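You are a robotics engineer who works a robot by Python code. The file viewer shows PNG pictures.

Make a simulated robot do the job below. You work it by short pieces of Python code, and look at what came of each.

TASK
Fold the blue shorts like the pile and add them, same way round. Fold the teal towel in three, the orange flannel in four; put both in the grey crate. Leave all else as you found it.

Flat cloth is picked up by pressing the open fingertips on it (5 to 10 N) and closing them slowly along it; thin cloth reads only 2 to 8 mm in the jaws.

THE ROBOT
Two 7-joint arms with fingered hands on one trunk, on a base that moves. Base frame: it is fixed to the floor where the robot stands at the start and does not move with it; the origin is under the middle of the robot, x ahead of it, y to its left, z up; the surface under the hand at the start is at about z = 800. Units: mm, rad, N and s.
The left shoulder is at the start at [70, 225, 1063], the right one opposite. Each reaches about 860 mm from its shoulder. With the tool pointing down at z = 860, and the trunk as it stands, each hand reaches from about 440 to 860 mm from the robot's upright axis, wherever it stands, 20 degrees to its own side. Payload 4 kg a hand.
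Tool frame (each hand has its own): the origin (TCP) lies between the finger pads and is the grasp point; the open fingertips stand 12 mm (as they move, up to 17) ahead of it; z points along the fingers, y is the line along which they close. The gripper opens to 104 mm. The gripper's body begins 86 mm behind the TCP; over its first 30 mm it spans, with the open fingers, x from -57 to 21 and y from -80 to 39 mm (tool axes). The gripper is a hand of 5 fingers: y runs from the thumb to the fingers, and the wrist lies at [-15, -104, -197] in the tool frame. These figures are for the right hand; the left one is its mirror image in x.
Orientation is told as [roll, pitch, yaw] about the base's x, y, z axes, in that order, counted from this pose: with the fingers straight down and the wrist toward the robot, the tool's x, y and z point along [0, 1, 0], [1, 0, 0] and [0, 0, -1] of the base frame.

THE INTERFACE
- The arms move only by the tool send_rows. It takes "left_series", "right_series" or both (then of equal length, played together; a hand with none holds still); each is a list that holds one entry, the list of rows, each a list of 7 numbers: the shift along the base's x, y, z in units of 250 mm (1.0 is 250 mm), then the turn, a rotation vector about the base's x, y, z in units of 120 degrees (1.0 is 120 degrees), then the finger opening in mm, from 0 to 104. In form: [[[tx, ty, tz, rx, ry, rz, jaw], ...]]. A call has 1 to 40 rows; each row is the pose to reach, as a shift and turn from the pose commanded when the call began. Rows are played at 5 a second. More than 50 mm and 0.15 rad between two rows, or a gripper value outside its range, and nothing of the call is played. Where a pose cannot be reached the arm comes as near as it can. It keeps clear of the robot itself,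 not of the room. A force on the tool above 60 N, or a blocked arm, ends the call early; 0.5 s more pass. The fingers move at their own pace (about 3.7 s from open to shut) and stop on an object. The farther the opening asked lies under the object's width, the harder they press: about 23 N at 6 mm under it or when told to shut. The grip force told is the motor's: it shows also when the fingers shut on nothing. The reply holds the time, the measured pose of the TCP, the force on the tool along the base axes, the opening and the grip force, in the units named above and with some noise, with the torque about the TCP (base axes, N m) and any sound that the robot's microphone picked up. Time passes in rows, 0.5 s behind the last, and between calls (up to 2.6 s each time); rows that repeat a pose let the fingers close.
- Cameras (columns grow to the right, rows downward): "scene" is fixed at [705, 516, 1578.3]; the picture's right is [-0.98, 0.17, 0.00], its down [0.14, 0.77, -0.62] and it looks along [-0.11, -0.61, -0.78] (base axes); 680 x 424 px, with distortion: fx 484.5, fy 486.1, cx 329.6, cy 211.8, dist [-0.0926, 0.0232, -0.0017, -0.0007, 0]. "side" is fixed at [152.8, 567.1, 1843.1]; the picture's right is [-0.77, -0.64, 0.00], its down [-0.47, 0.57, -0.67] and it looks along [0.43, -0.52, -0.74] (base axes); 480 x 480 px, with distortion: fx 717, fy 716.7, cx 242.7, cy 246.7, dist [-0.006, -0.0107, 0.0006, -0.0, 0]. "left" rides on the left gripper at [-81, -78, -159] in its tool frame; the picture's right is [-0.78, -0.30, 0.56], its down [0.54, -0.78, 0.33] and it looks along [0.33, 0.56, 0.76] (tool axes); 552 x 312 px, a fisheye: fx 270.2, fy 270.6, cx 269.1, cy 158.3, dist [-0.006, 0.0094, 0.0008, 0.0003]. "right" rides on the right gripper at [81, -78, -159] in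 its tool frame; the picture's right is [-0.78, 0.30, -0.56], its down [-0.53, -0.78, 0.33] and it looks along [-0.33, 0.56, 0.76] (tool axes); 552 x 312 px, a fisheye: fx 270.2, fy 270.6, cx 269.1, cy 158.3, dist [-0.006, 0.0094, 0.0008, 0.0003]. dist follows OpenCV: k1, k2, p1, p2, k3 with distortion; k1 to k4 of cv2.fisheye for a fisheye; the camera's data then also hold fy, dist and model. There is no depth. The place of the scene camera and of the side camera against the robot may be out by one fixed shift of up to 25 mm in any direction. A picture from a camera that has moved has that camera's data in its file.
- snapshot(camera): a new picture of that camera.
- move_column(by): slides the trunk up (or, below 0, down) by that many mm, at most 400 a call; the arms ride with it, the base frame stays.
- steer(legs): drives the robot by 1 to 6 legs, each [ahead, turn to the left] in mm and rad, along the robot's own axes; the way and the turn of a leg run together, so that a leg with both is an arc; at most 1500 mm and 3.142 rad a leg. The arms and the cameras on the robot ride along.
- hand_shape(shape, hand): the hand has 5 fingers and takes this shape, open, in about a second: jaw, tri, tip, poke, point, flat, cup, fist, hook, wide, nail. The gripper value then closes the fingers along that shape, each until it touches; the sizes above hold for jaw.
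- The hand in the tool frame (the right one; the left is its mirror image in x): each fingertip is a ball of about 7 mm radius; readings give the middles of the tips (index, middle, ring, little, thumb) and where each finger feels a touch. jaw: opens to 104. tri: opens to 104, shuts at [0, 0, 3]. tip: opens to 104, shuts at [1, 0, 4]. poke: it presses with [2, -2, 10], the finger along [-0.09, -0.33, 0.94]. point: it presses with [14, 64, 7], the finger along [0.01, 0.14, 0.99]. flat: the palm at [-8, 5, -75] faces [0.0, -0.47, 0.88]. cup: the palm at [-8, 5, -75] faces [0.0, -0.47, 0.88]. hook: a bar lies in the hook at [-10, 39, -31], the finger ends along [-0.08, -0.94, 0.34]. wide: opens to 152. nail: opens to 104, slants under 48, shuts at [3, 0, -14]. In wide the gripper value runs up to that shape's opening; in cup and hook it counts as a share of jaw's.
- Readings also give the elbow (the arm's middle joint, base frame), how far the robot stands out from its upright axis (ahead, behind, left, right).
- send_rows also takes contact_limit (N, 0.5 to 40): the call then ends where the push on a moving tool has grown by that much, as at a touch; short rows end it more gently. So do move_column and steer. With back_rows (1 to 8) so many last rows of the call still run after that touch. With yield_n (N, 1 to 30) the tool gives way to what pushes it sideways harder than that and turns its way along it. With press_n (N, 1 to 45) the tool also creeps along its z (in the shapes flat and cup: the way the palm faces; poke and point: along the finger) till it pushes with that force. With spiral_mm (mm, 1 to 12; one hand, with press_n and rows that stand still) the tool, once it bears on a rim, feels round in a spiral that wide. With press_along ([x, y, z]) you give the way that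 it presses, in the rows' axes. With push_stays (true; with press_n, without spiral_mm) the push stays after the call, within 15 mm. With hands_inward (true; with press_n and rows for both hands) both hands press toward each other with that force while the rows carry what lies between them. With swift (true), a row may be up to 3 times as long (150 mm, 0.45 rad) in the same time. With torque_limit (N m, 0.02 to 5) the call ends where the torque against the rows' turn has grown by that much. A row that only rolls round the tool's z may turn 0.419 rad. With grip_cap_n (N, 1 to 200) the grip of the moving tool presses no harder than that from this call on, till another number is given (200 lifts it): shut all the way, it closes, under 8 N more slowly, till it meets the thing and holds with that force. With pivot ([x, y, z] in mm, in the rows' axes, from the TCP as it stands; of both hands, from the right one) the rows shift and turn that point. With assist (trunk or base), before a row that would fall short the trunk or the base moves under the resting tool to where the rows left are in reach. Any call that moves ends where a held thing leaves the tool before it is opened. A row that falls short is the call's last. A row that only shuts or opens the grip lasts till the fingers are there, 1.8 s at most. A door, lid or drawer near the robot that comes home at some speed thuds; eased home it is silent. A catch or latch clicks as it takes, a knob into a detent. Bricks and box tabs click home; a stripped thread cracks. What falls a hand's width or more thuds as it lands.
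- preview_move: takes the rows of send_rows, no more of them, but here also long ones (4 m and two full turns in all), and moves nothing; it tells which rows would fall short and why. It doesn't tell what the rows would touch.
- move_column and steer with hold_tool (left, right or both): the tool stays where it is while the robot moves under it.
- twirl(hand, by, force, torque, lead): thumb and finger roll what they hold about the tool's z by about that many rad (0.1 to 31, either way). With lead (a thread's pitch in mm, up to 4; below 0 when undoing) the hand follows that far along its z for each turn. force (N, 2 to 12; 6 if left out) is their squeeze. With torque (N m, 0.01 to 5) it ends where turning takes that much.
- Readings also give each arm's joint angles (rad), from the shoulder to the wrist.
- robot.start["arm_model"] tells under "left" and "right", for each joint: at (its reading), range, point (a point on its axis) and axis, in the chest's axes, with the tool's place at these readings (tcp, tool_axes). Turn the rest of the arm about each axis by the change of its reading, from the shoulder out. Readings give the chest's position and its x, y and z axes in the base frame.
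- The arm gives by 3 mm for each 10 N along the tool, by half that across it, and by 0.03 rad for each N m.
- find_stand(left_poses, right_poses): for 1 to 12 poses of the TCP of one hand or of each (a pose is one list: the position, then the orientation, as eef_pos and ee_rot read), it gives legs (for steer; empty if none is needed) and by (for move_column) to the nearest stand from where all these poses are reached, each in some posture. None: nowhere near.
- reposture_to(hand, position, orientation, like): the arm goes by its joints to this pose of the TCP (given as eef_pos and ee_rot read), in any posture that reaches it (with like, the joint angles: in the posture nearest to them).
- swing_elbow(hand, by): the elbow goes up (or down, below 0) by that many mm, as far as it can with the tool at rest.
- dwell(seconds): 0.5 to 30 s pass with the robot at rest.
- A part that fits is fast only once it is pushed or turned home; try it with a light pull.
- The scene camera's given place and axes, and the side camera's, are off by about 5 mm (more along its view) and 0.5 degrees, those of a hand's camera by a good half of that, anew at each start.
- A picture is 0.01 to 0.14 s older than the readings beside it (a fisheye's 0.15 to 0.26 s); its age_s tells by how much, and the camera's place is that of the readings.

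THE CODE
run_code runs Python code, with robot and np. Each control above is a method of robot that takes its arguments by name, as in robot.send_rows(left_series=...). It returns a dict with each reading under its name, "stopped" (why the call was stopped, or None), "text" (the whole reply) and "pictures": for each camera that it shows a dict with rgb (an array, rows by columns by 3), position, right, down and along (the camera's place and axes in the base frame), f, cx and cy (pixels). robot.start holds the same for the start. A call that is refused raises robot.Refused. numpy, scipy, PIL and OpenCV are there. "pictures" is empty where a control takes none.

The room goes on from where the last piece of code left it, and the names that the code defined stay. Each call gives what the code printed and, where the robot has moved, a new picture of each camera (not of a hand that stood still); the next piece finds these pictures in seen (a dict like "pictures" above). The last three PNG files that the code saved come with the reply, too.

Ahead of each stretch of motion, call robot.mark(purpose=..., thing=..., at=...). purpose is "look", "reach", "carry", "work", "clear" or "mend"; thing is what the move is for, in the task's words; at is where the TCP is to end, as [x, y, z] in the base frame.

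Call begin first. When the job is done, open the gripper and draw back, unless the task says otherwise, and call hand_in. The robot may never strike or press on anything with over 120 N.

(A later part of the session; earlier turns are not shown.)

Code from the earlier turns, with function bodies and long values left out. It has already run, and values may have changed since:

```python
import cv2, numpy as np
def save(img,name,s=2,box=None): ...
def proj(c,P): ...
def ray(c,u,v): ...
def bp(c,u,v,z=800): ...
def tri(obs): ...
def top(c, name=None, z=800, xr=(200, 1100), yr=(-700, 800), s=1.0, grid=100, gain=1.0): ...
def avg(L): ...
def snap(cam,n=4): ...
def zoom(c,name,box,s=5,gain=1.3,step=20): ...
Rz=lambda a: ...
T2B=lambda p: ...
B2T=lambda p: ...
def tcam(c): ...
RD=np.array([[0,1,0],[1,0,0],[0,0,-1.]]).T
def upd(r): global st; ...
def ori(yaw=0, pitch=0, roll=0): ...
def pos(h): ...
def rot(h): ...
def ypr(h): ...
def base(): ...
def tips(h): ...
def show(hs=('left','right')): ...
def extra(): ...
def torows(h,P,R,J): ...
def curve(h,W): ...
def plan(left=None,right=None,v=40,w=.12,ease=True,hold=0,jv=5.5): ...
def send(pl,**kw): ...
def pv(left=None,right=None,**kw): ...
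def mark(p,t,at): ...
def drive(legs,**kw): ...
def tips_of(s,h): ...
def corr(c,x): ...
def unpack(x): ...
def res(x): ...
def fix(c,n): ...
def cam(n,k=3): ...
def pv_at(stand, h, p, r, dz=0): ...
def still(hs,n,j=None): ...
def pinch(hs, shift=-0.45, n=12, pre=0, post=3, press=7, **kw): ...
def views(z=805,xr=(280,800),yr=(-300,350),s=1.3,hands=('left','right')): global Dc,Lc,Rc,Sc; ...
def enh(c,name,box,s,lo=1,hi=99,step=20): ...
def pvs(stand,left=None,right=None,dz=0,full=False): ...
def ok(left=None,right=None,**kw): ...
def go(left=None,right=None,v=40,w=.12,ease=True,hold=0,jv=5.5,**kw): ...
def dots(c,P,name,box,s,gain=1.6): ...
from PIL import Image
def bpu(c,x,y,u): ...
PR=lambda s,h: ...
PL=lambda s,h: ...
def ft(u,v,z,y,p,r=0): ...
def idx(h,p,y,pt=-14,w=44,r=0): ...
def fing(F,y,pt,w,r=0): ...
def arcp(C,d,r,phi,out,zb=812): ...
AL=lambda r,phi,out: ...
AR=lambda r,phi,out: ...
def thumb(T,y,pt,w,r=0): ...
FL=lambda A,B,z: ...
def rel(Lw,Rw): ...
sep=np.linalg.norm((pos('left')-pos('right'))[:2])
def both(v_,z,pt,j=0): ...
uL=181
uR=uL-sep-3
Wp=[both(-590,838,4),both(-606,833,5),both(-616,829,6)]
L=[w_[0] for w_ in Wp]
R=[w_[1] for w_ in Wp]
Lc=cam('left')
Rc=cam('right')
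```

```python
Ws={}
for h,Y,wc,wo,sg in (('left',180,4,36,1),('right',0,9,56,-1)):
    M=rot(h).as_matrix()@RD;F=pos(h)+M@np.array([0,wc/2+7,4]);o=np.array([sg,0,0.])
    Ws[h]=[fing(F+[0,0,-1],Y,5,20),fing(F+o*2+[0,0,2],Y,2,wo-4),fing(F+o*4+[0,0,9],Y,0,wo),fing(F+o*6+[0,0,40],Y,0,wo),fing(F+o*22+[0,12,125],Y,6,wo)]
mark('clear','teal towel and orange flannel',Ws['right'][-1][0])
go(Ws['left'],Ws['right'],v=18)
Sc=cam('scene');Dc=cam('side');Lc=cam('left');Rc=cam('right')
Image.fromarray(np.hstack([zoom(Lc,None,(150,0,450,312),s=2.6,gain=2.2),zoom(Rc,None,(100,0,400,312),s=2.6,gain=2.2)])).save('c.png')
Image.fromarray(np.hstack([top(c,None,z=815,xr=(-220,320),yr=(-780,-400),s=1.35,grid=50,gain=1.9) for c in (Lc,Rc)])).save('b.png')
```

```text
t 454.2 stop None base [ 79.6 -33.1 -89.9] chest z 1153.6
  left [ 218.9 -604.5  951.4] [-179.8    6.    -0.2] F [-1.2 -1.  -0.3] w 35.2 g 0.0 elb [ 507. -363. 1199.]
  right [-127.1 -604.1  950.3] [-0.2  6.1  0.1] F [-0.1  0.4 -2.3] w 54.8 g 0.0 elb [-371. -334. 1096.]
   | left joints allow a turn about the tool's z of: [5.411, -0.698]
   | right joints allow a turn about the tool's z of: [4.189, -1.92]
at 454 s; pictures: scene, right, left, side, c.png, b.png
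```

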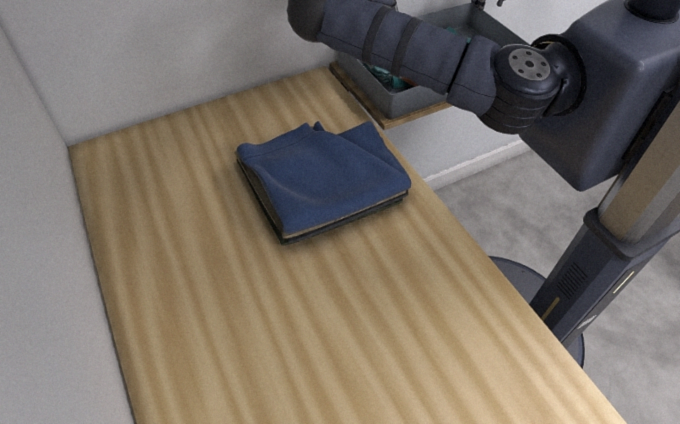

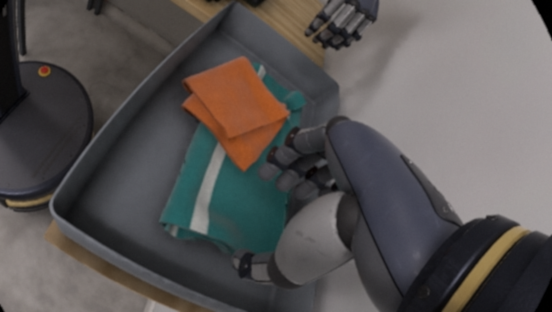

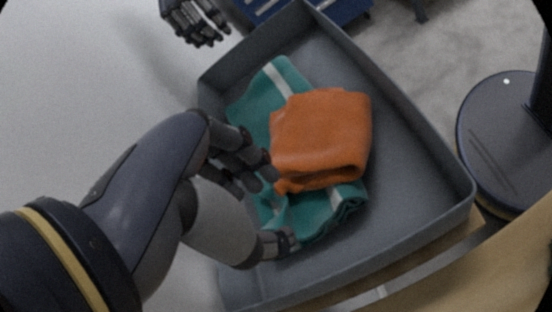

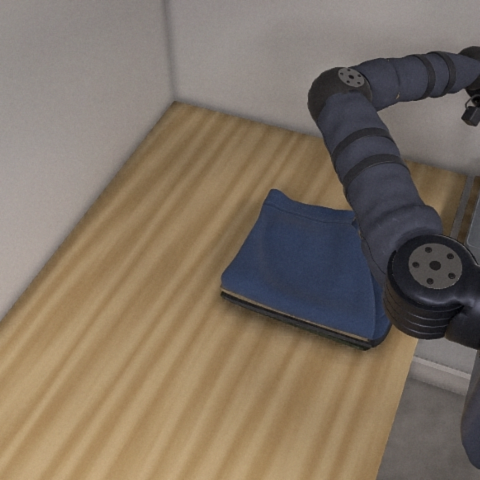

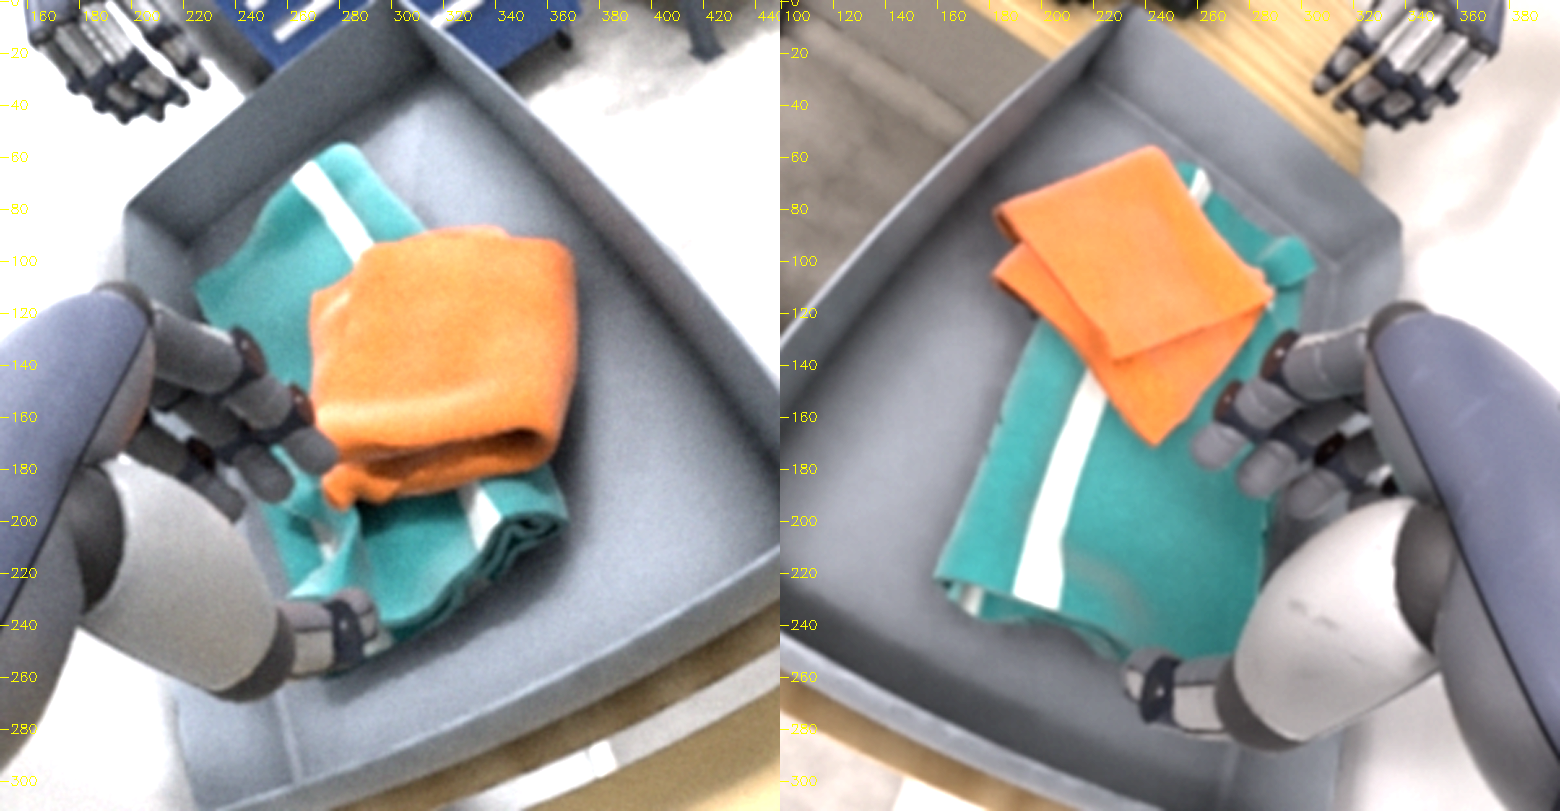

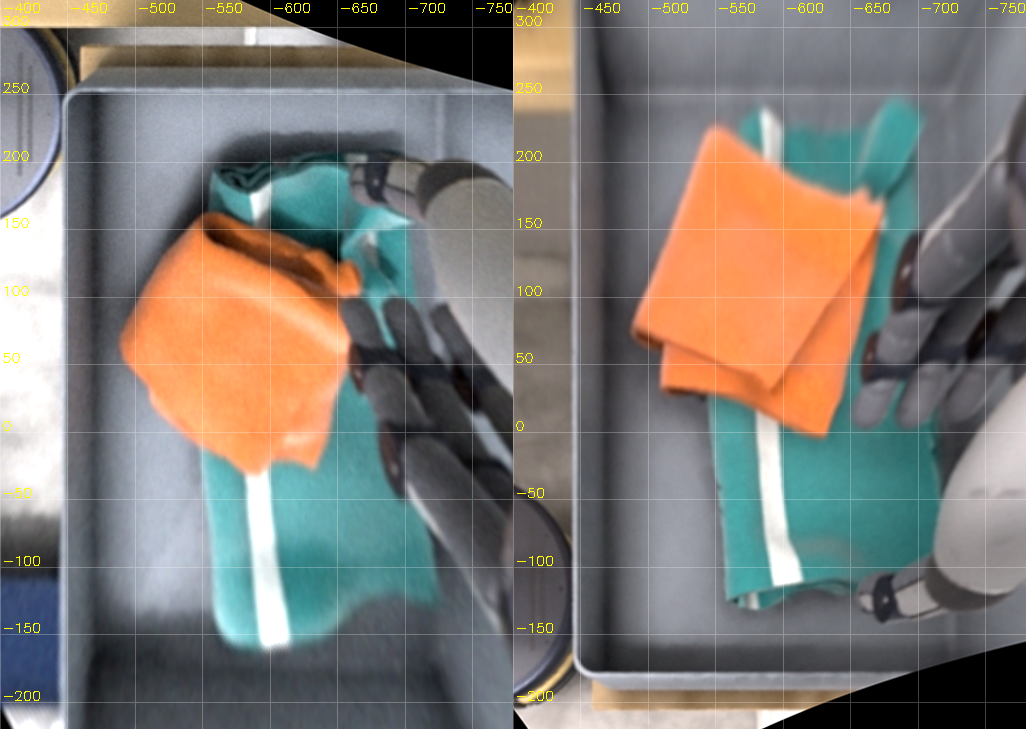

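```python
Lc=cam('left',6);Rc=cam('right',6)
Image.fromarray(np.hstack([zoom(Lc,None,(250,70,390,230),s=5.5,gain=1.7,step=10),zoom(Rc,None,(170,40,310,200),s=5.5,gain=1.8,step=10)])).save('a.png')
for n,P in dict(TC=[(Rc,229,138),(Lc,290,95)],C2=[(Rc,244,171),(Lc,269,113)],FR=[(Rc,182,81),(Lc,366,94)],FR2=[(Rc,182,104),(Lc,342,88)],FLf=[(Rc,244,56),(Lc,358,166)],M=[(Rc,289,114),(Lc,270,165)]).items():
    X,er=tri(P);print(n,X.round(0),np.round(er,1))
```

```text
TC [   5. -583.  846.] [1.9 1.9]
C2 [ -12. -628.  828.] [1.3 1.3]
FR [  66. -489.  821.] [0.3 0.3]
FR2 [  30. -511.  821.] [1.1 1.1]
FLf [ 170. -545.  851.] [1.3 1.3]
M [ 104. -647.  858.] [4.7 4.7]
at 454 s; pictures: a.png
```

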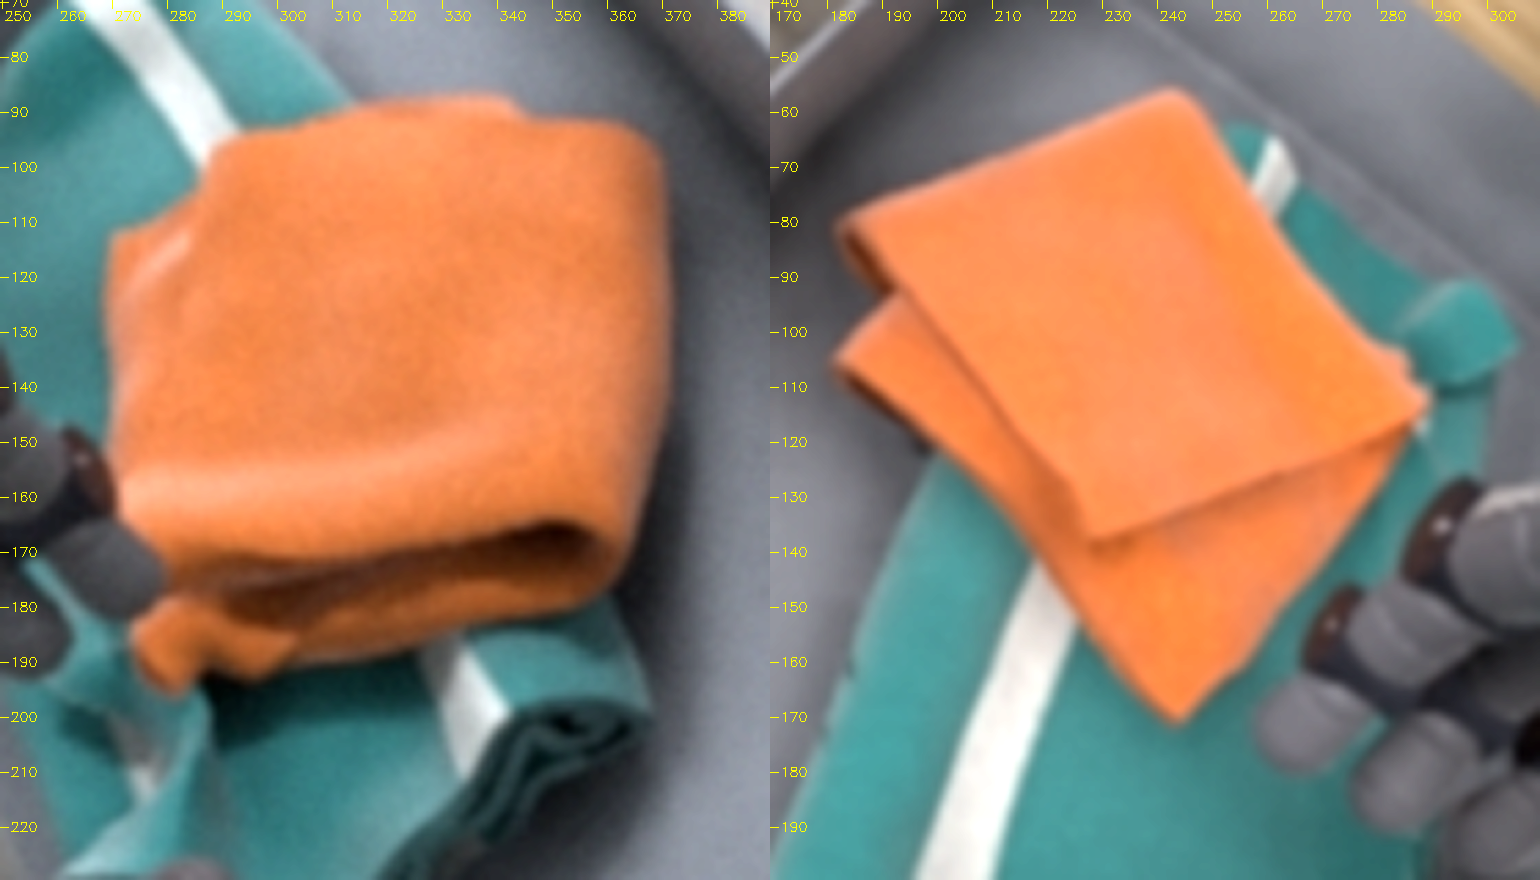

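```python
rowsI=[]
for c in (Lc,Rc):
    rowsI.append(np.hstack([top(c,None,z=z,xr=(-50,90),yr=(-650,-530),s=3,grid=20,gain=1.8) for z in (826,832,838,844)]))
Image.fromarray(np.vstack(rowsI)).save('a.png')
```

```text
at 454 s; pictures: a.png
```

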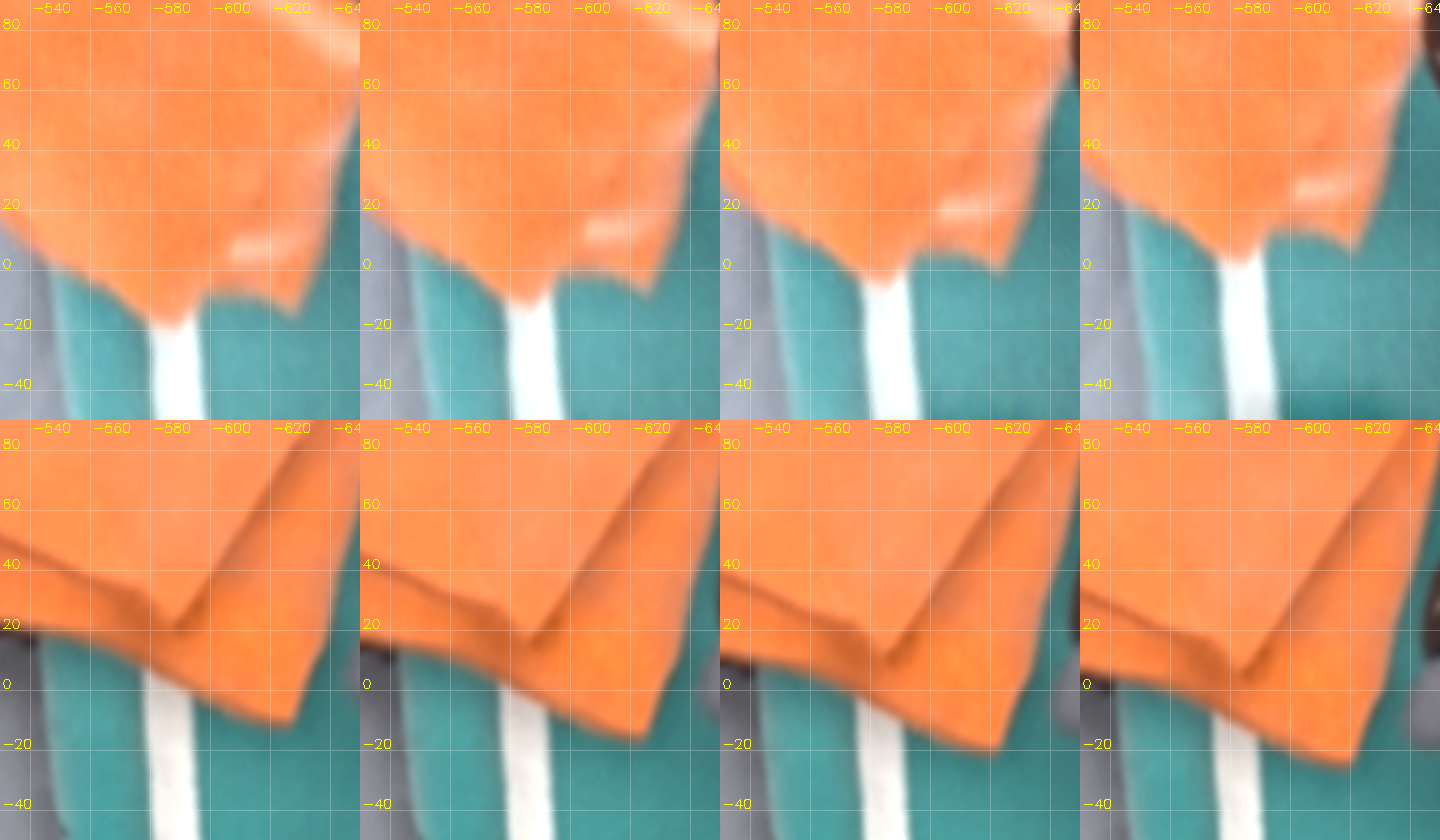

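```python
Y=-22;n_=np.array([np.cos(np.radians(Y)),np.sin(np.radians(Y)),0]);E=np.array([12.5,-571.5,0])
def Tp(s,z): return E+n_*s+[0,0,z]
W=[(np.array([-45,-575,925]),ori(-12,18),38),thumb(Tp(-21,860),Y,27,30),thumb(Tp(-15,839),Y,27,30),thumb(Tp(-4,838.5),Y,27,28),thumb(Tp(4,840.5),Y,26,15),thumb(Tp(8,843),Y,24,0)]
mark('mend','orange flannel',W[-1][0])
go(right=W,v=18,hold=4,jv=4.5)
print(tips('right').round(0))
Lc=cam('left');Rc=cam('right')
Image.fromarray(np.hstack([zoom(Lc,None,(230,40,390,220),s=4.5,gain=1.7,step=10),zoom(Rc,None,(130,120,330,300),s=4.5,gain=2,step=10)])).save('a.png')
```

```text
t 459.2 stop None base [ 79.6 -33.1 -89.9] chest z 1153.4
  right [  25.2 -576.6  848.7] [-22.1  24.    0.2] F [ 0.9 -1.1 -1.9] w 3.1 g 23.1 elb [-364. -309. 1022.]
   | left_mean force: [-1.01, -1.59, -0.88]
   | right_mean force: [1.23, -1.02, -1.94]
   | right joints allow a turn about the tool's z of: [0.0, -2.618]
[[  37. -575.  849.]
 [  26. -588.  850.]
 [  18. -603.  849.]
 [   9. -617.  861.]
 [  25. -574.  848.]]
at 459 s; pictures: scene, right, side, a.png
```

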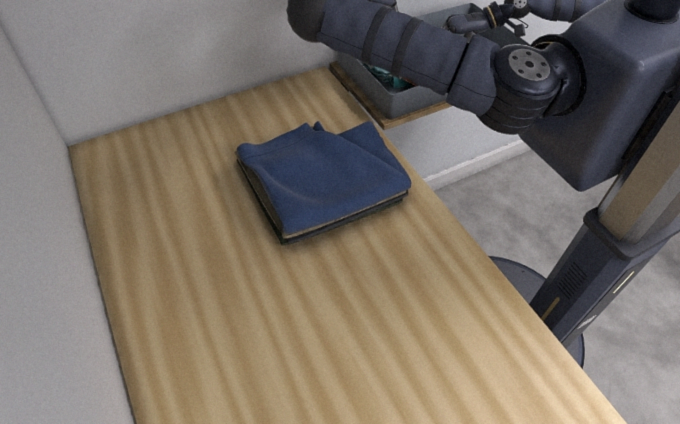

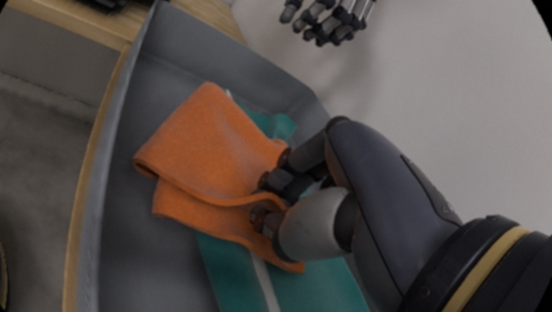

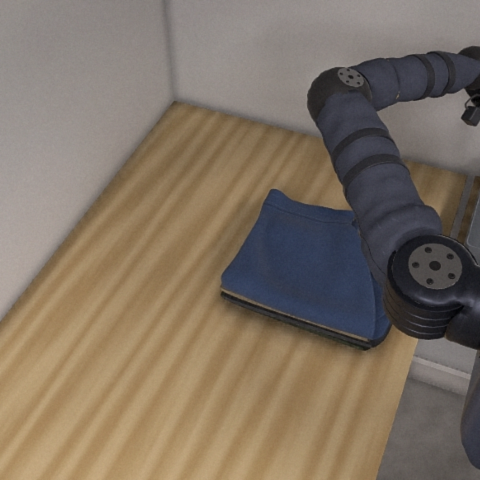

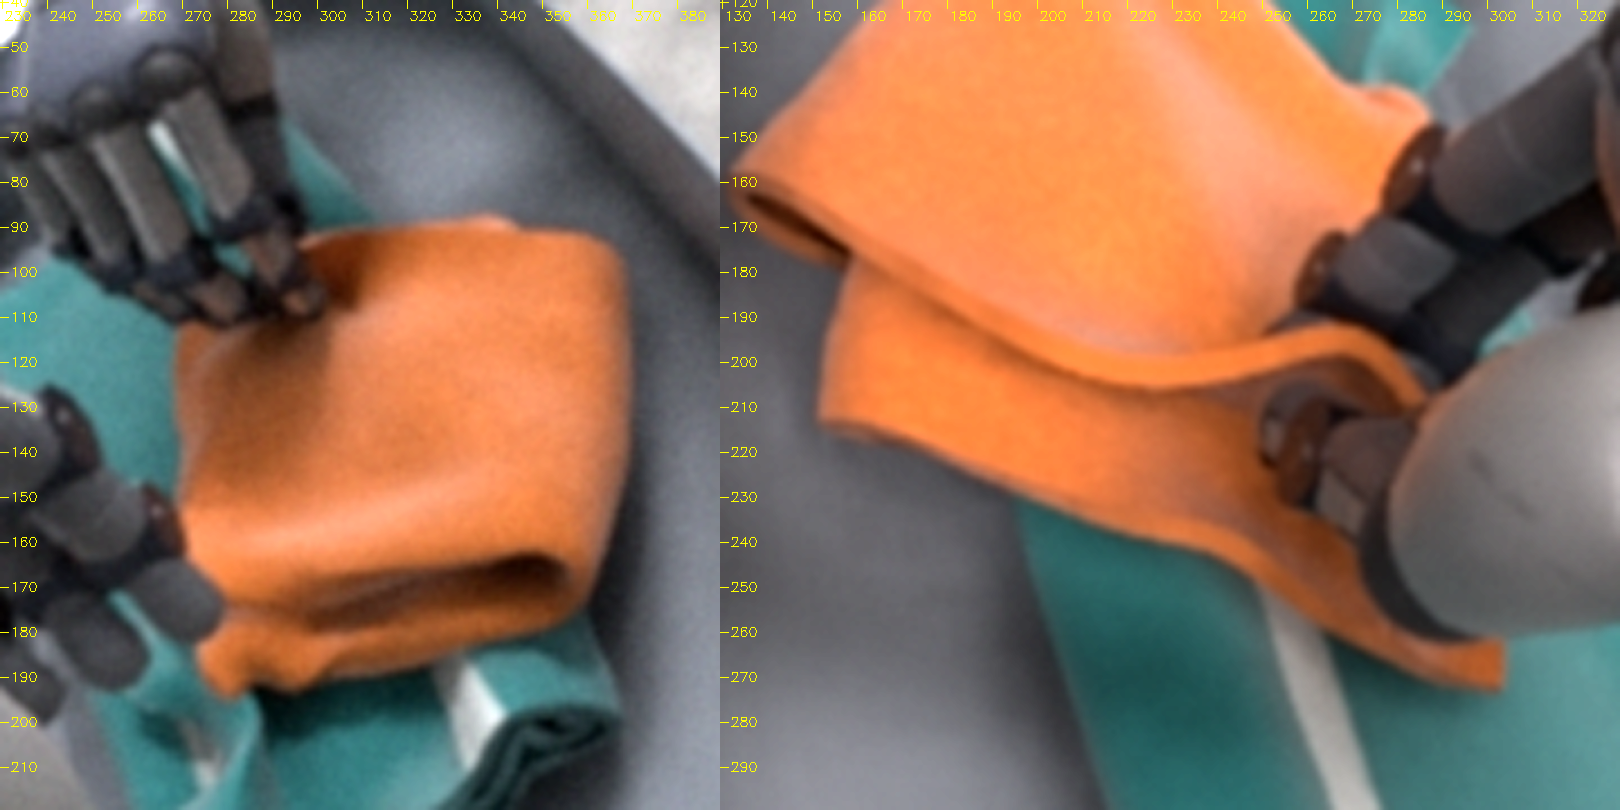

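```python
p0=pos('right');r0=rot('right')
mark('work','orange flannel',p0+[-14,-28,-2])
go(right=[(p0+[-7,-14,2],ori(-17,24),0),(p0+[-14,-28,-2],ori(-11,24),0)],v=9)
Lc=cam('left');Rc=cam('right')
Image.fromarray(np.hstack([zoom(Lc,None,(230,40,390,220),s=4.5,gain=1.7,step=10),zoom(Rc,None,(110,70,340,300),s=3.53,gain=2,step=10)[:810]])).save('a.png')
```

```text
t 461.0 stop None base [ 79.6 -33.1 -89.9] chest z 1153.7
  right [  11.5 -604.8  846.7] [-10.9  24.    0.1] F [ 0.9  0.8 -2.2] w 1.3 g 22.9 elb [-336. -329. 1011.]
   | right joints allow a turn about the tool's z of: [0.349, -2.094]
at 462 s; pictures: scene, right, side, a.png
```

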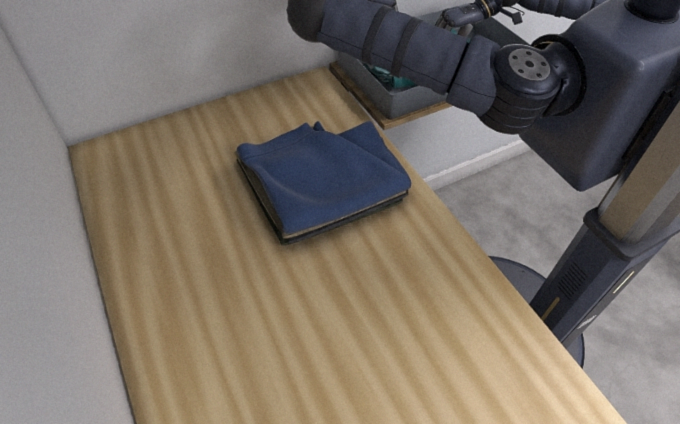

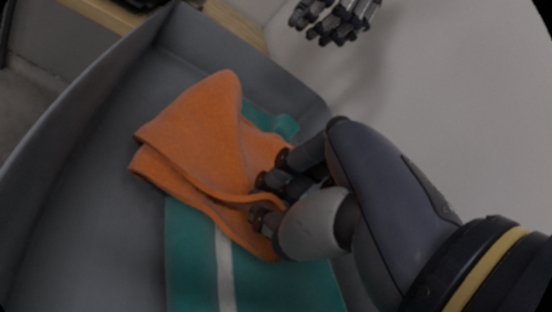

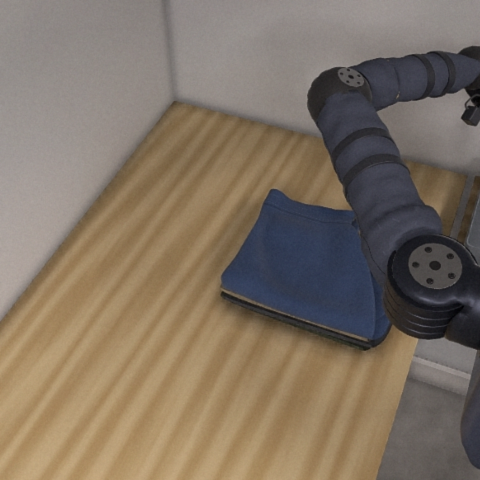

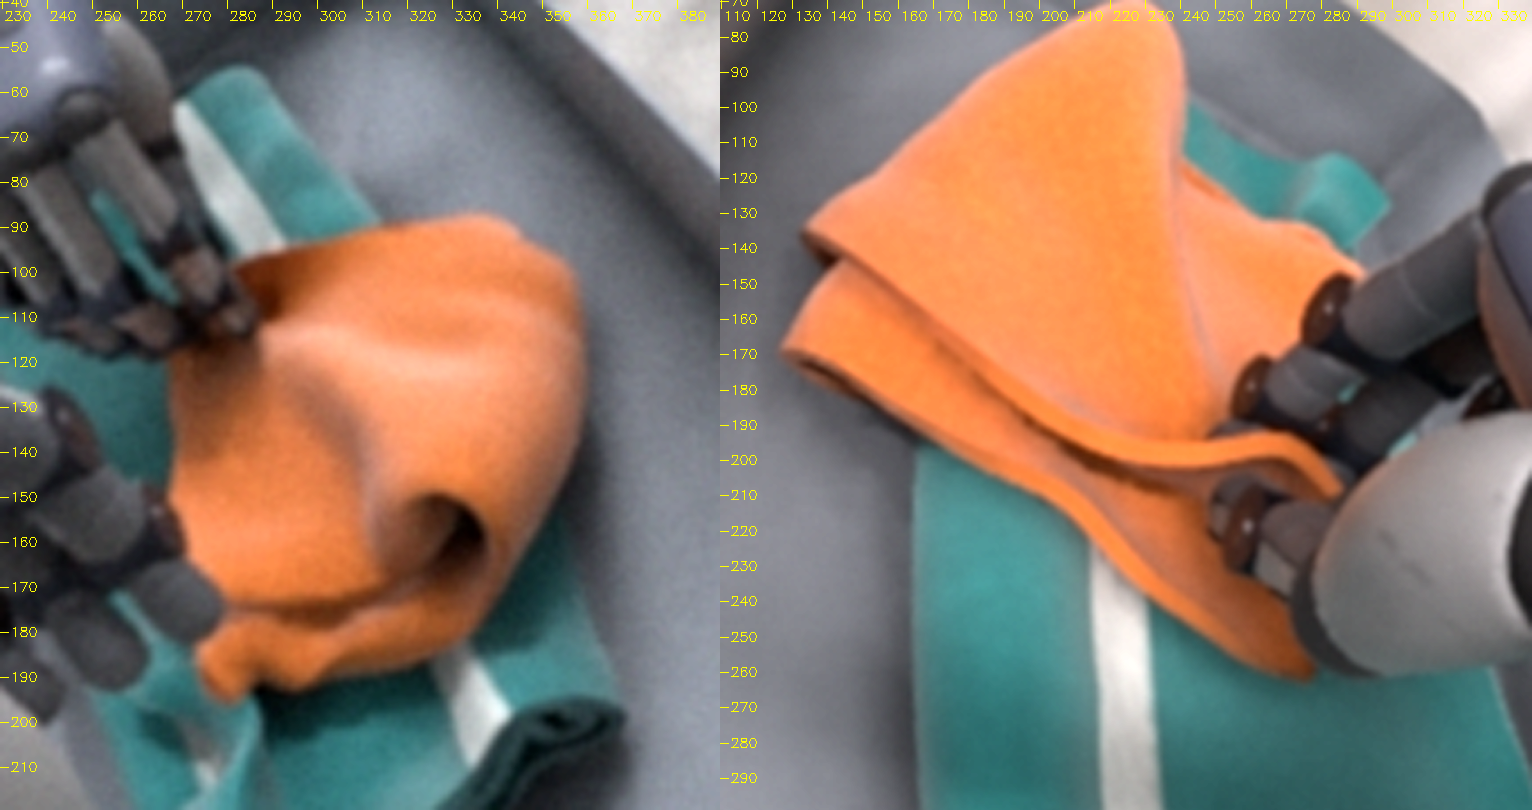

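```python
p0=pos('right');r0=rot('right');q=p0+[10,2,-2];nb=np.array([-.98,.19,0])
W=[(q,r0,0),(q+nb*1,r0,16),(q+nb*24+[0,0,1],r0,24),(q+nb*50+[0,0,22],ori(-8,20),32),(np.array([-125,-590,955]),ori(0,6),50)]
mark('clear','orange flannel',W[-1][0])
go(right=W,v=20)
Lc=cam('left',6);Rc=cam('right',6)
Image.fromarray(np.hstack([zoom(Lc,None,(250,70,390,230),s=5.5,gain=1.7,step=10),zoom(Rc,None,(170,40,310,200),s=5.5,gain=1.8,step=10)])).save('a.png')
```

```text
t 465.4 stop None base [ 79.6 -33.1 -89.9] chest z 1153.5
  right [-125.2 -590.2  955.3] [ 0.1  6.1 -0.2] F [ 1.3  0.9 -2.7] w 49.7 g 0.1 elb [-380. -325. 1096.]
   | right joints allow a turn about the tool's z of: [3.84, -1.92]
at 465 s; pictures: scene, right, side, a.png
```

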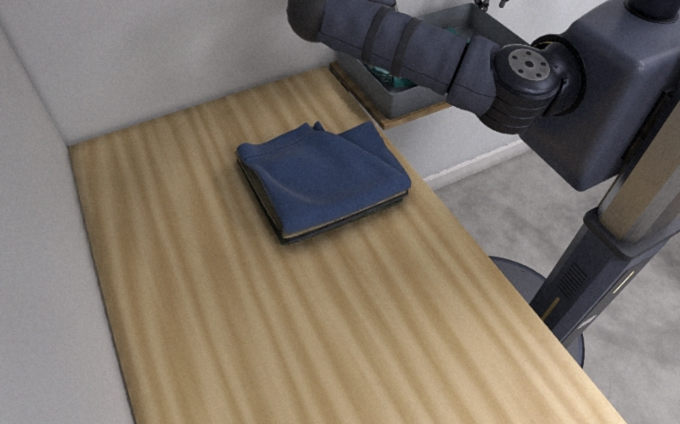

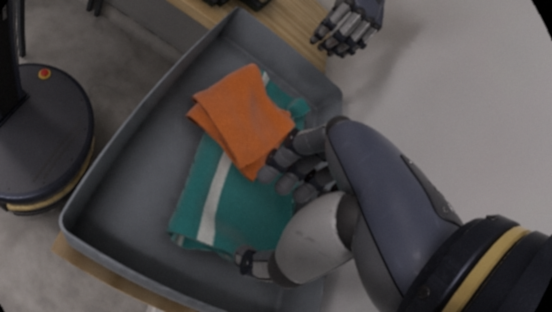

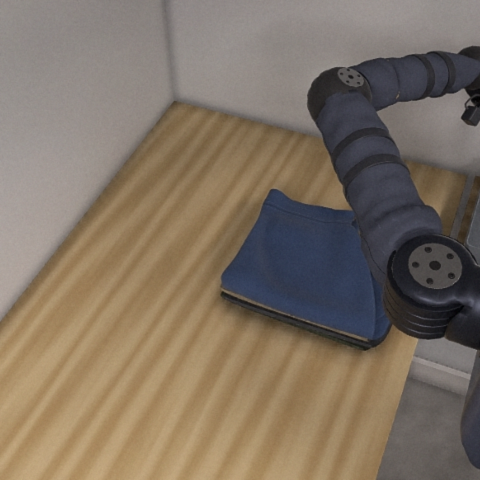

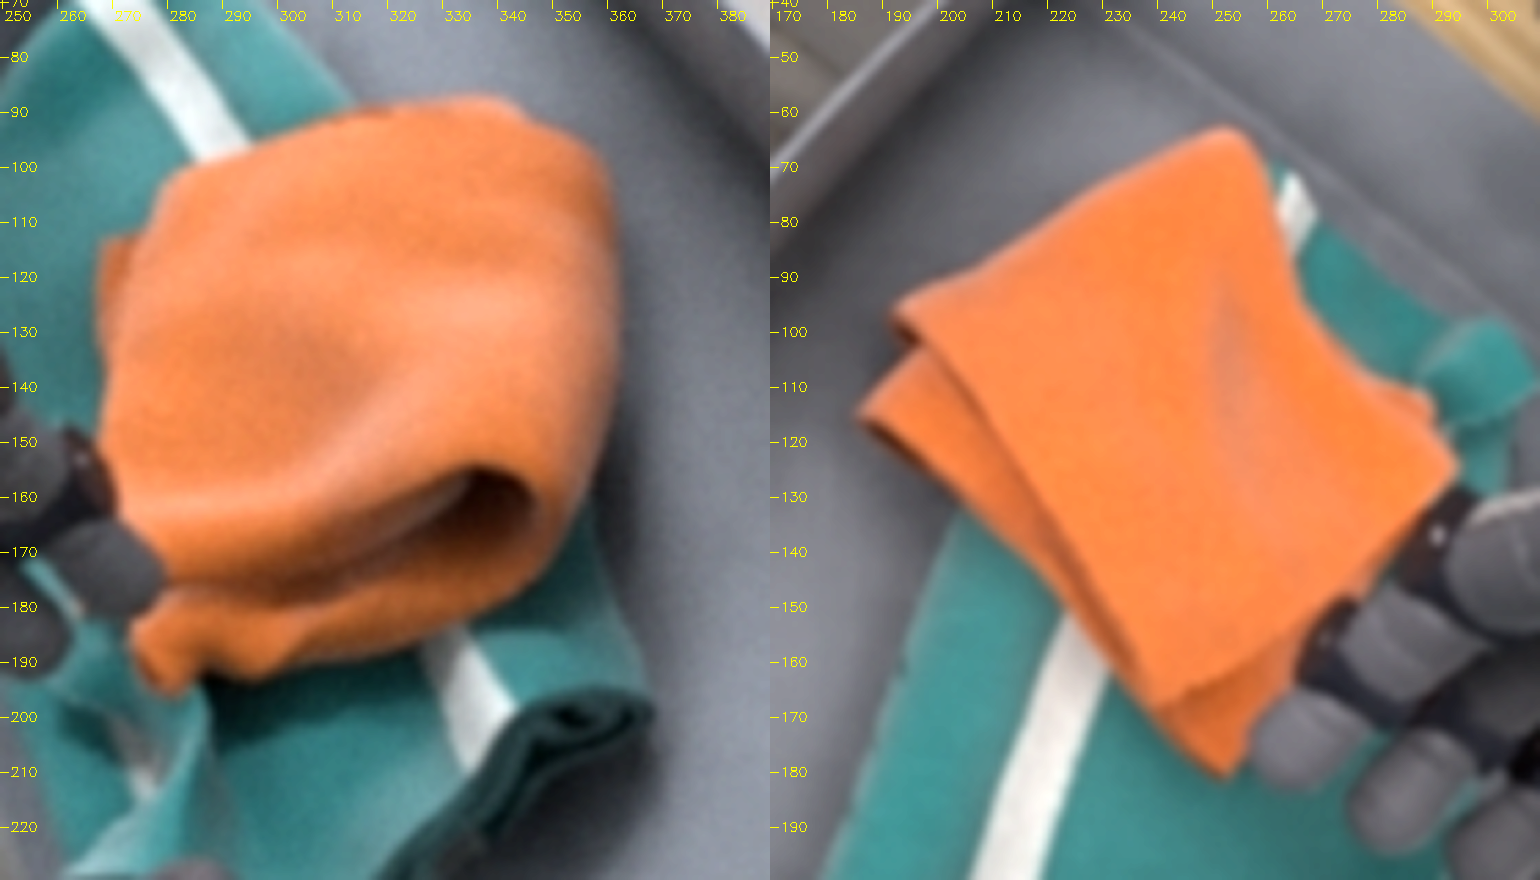

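```python
for n,P in dict(TC=[(Rc,239.5,168),(Lc,280,101)],C2=[(Rc,252,181),(Lc,268,113)],FR=[(Rc,192,97),(Lc,356,97)],FR2=[(Rc,186,115),(Lc,341,88)],FLtop=[(Rc,252,63),(Lc,337,154)],M=[(Rc,295,124),(Lc,270,167)],ripple=[(Rc,264,71),(Lc,341,199)]).items():
    X,er=tri(P);print(n,X.round(0),np.round(er,1))
Image.fromarray(np.hstack([top(c,None,z=z,xr=(-200,280),yr=(-760,-440),s=1.6,grid=50,gain=1.9) for c,z in ((Lc,820),(Rc,820))])).save('b.png')
Image.fromarray(zoom(Lc,None,(240,160,390,280),s=8,gain=2.4,step=10)).save('c.png')
```

```text
TC [ -12. -603.  835.] [1.1 1.1]
C2 [ -13. -631.  828.] [0.3 0.3]
FR [  59. -502.  820.] [1.2 1.2]
FR2 [  26. -511.  818.] [2. 2.]
FLtop [ 154. -552.  867.] [6.5 6.5]
M [ 104. -650.  855.] [5.9 5.9]
ripple [ 190. -577.  845.] [2.6 2.6]
at 465 s; pictures: b.png, c.png
```

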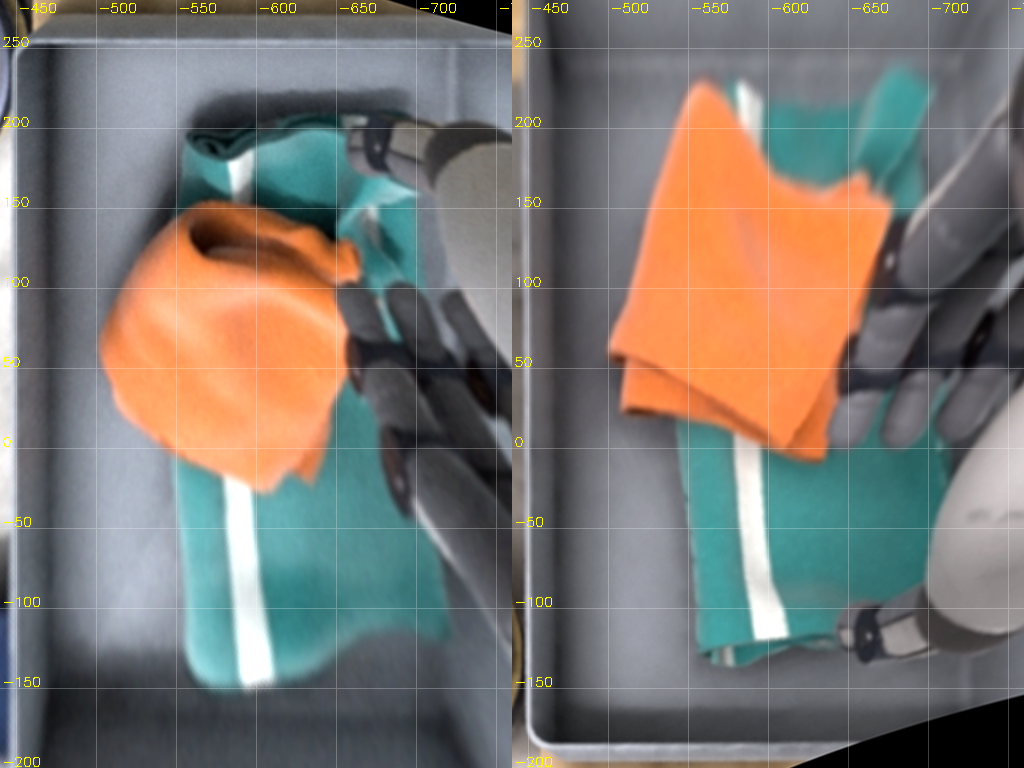

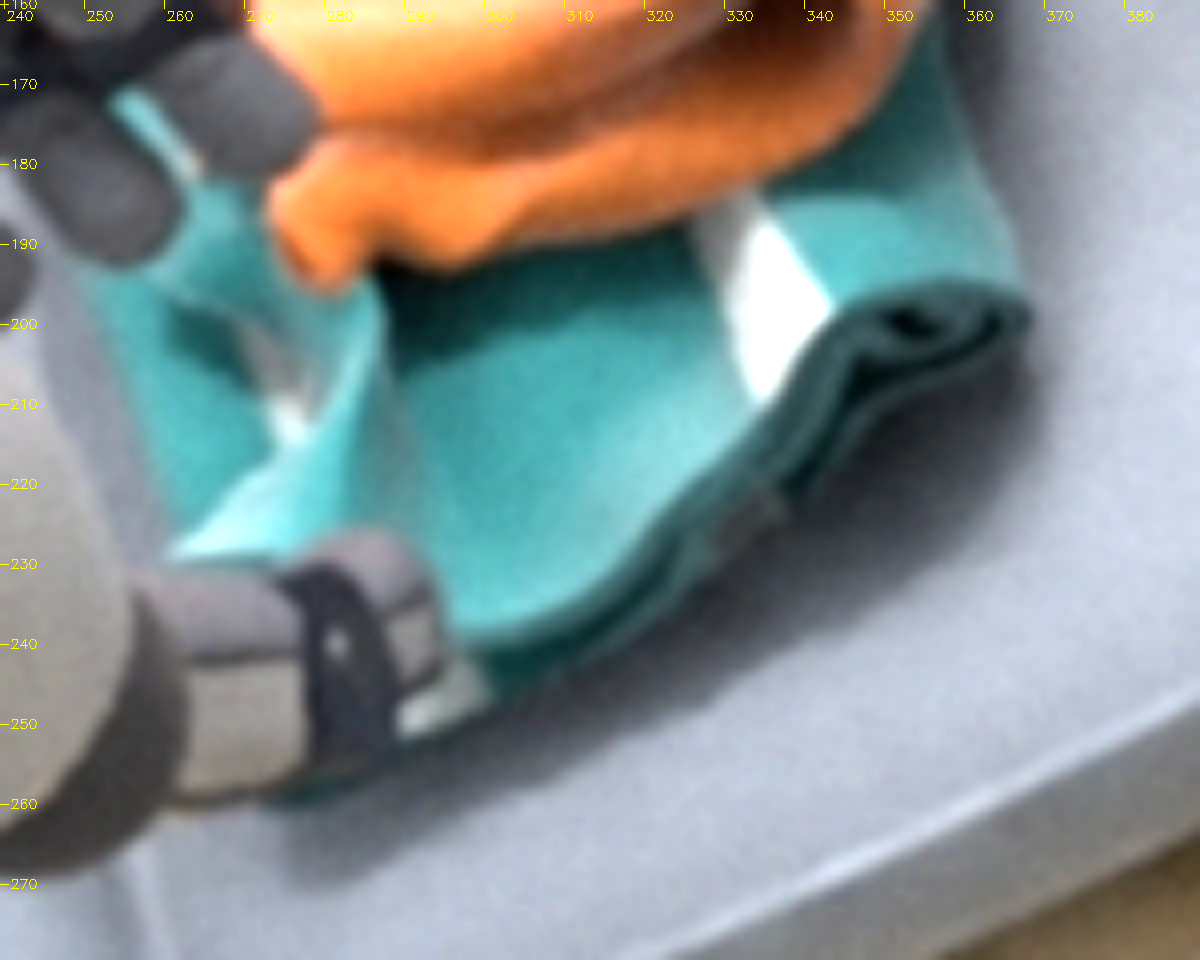

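```python
F=np.array([137,-566,0.])
W=[fing(F+[6,-6,900],180,12,38),fing(F+[0,0,862],180,14,38),fing(F+[0,0,845],180,14,38)]
mark('work','orange flannel',W[-1][0])
go(left=W,v=20)
send({'left_series':[[[0,0,0,0,0,0,38]]*6]},press_n=6);show(['left']);print(tips('left').round(0).tolist())
p=pos('left');r=rot('left');pr_=pos('right')
L=[(p+[0,0,45],r,40),(np.array([205,-560,950]),ori(180,8),60),(np.array([235,-520,1000]),ori(185,6),80)]
R=[(pr_,rot('right'),52),(pr_+[-3,25,15],ori(0,6),64),(np.array([-135,-520,1000]),ori(-5,6),80)]
mark('clear','teal towel and orange flannel',L[-1][0])
go(L,R,v=30)
Sc=cam('scene');Dc=cam('side');Lc=cam('left',6);Rc=cam('right',6)
Image.fromarray(np.hstack([zoom(Lc,None,(170,40,400,290),s=3.4,gain=1.9),zoom(Rc,None,(150,40,380,290),s=3.4,gain=2)])).save('a.png')
Image.fromarray(np.hstack([top(c,None,z=820,xr=(-220,300),yr=(-780,-420),s=1.5,grid=50,gain=1.9) for c in (Lc,Rc)])).save('b.png')
```

```text
t 467.5 stop None base [ 79.6 -33.1 -89.9] chest z 1153.5
  left [ 162.6 -566.5  843.5] [179.8  14.1   0. ] F [-0.3 -1.8  3. ] w 38.1 g 0.0 elb [ 505. -368. 1126.]
   | left joints allow a turn about the tool's z of: [6.283, -0.873]
t 468.9 stop None base [ 79.6 -33.1 -89.9] chest z 1153.5
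  left [ 161.8 -566.2  839.4] [1.798e+02 1.420e+01 1.000e-01] F [-0.6 -1.1  4.1] w 37.6 g 0.1 elb [ 503. -368. 1124.]
[[135.0, -560.0, 841.0], [136.0, -579.0, 842.0], [137.0, -594.0, 846.0], [136.0, -609.0, 859.0], [187.0, -566.0, 830.0]]
t 471.5 stop None base [ 79.6 -33.1 -89.9] chest z 1153.9
  left [ 235.3 -520.2  998.2] [-174.9    6.1    0.2] F [-1.1  0.2 -0.6] w 80.5 g 0.0 elb [ 567. -295. 1227.]
  right [-135.  -520.1 1000.6] [-4.9  5.6 -0.3] F [-0.2  0.1 -1.8] w 79.0 g 0.1 elb [-425. -269. 1118.]
   | left joints allow a turn about the tool's z of: [5.585, -0.524]
   | right joints allow a turn about the tool's z of: [3.491, -2.443]
at 472 s; pictures: scene, right, left, side, a.png, b.png
```

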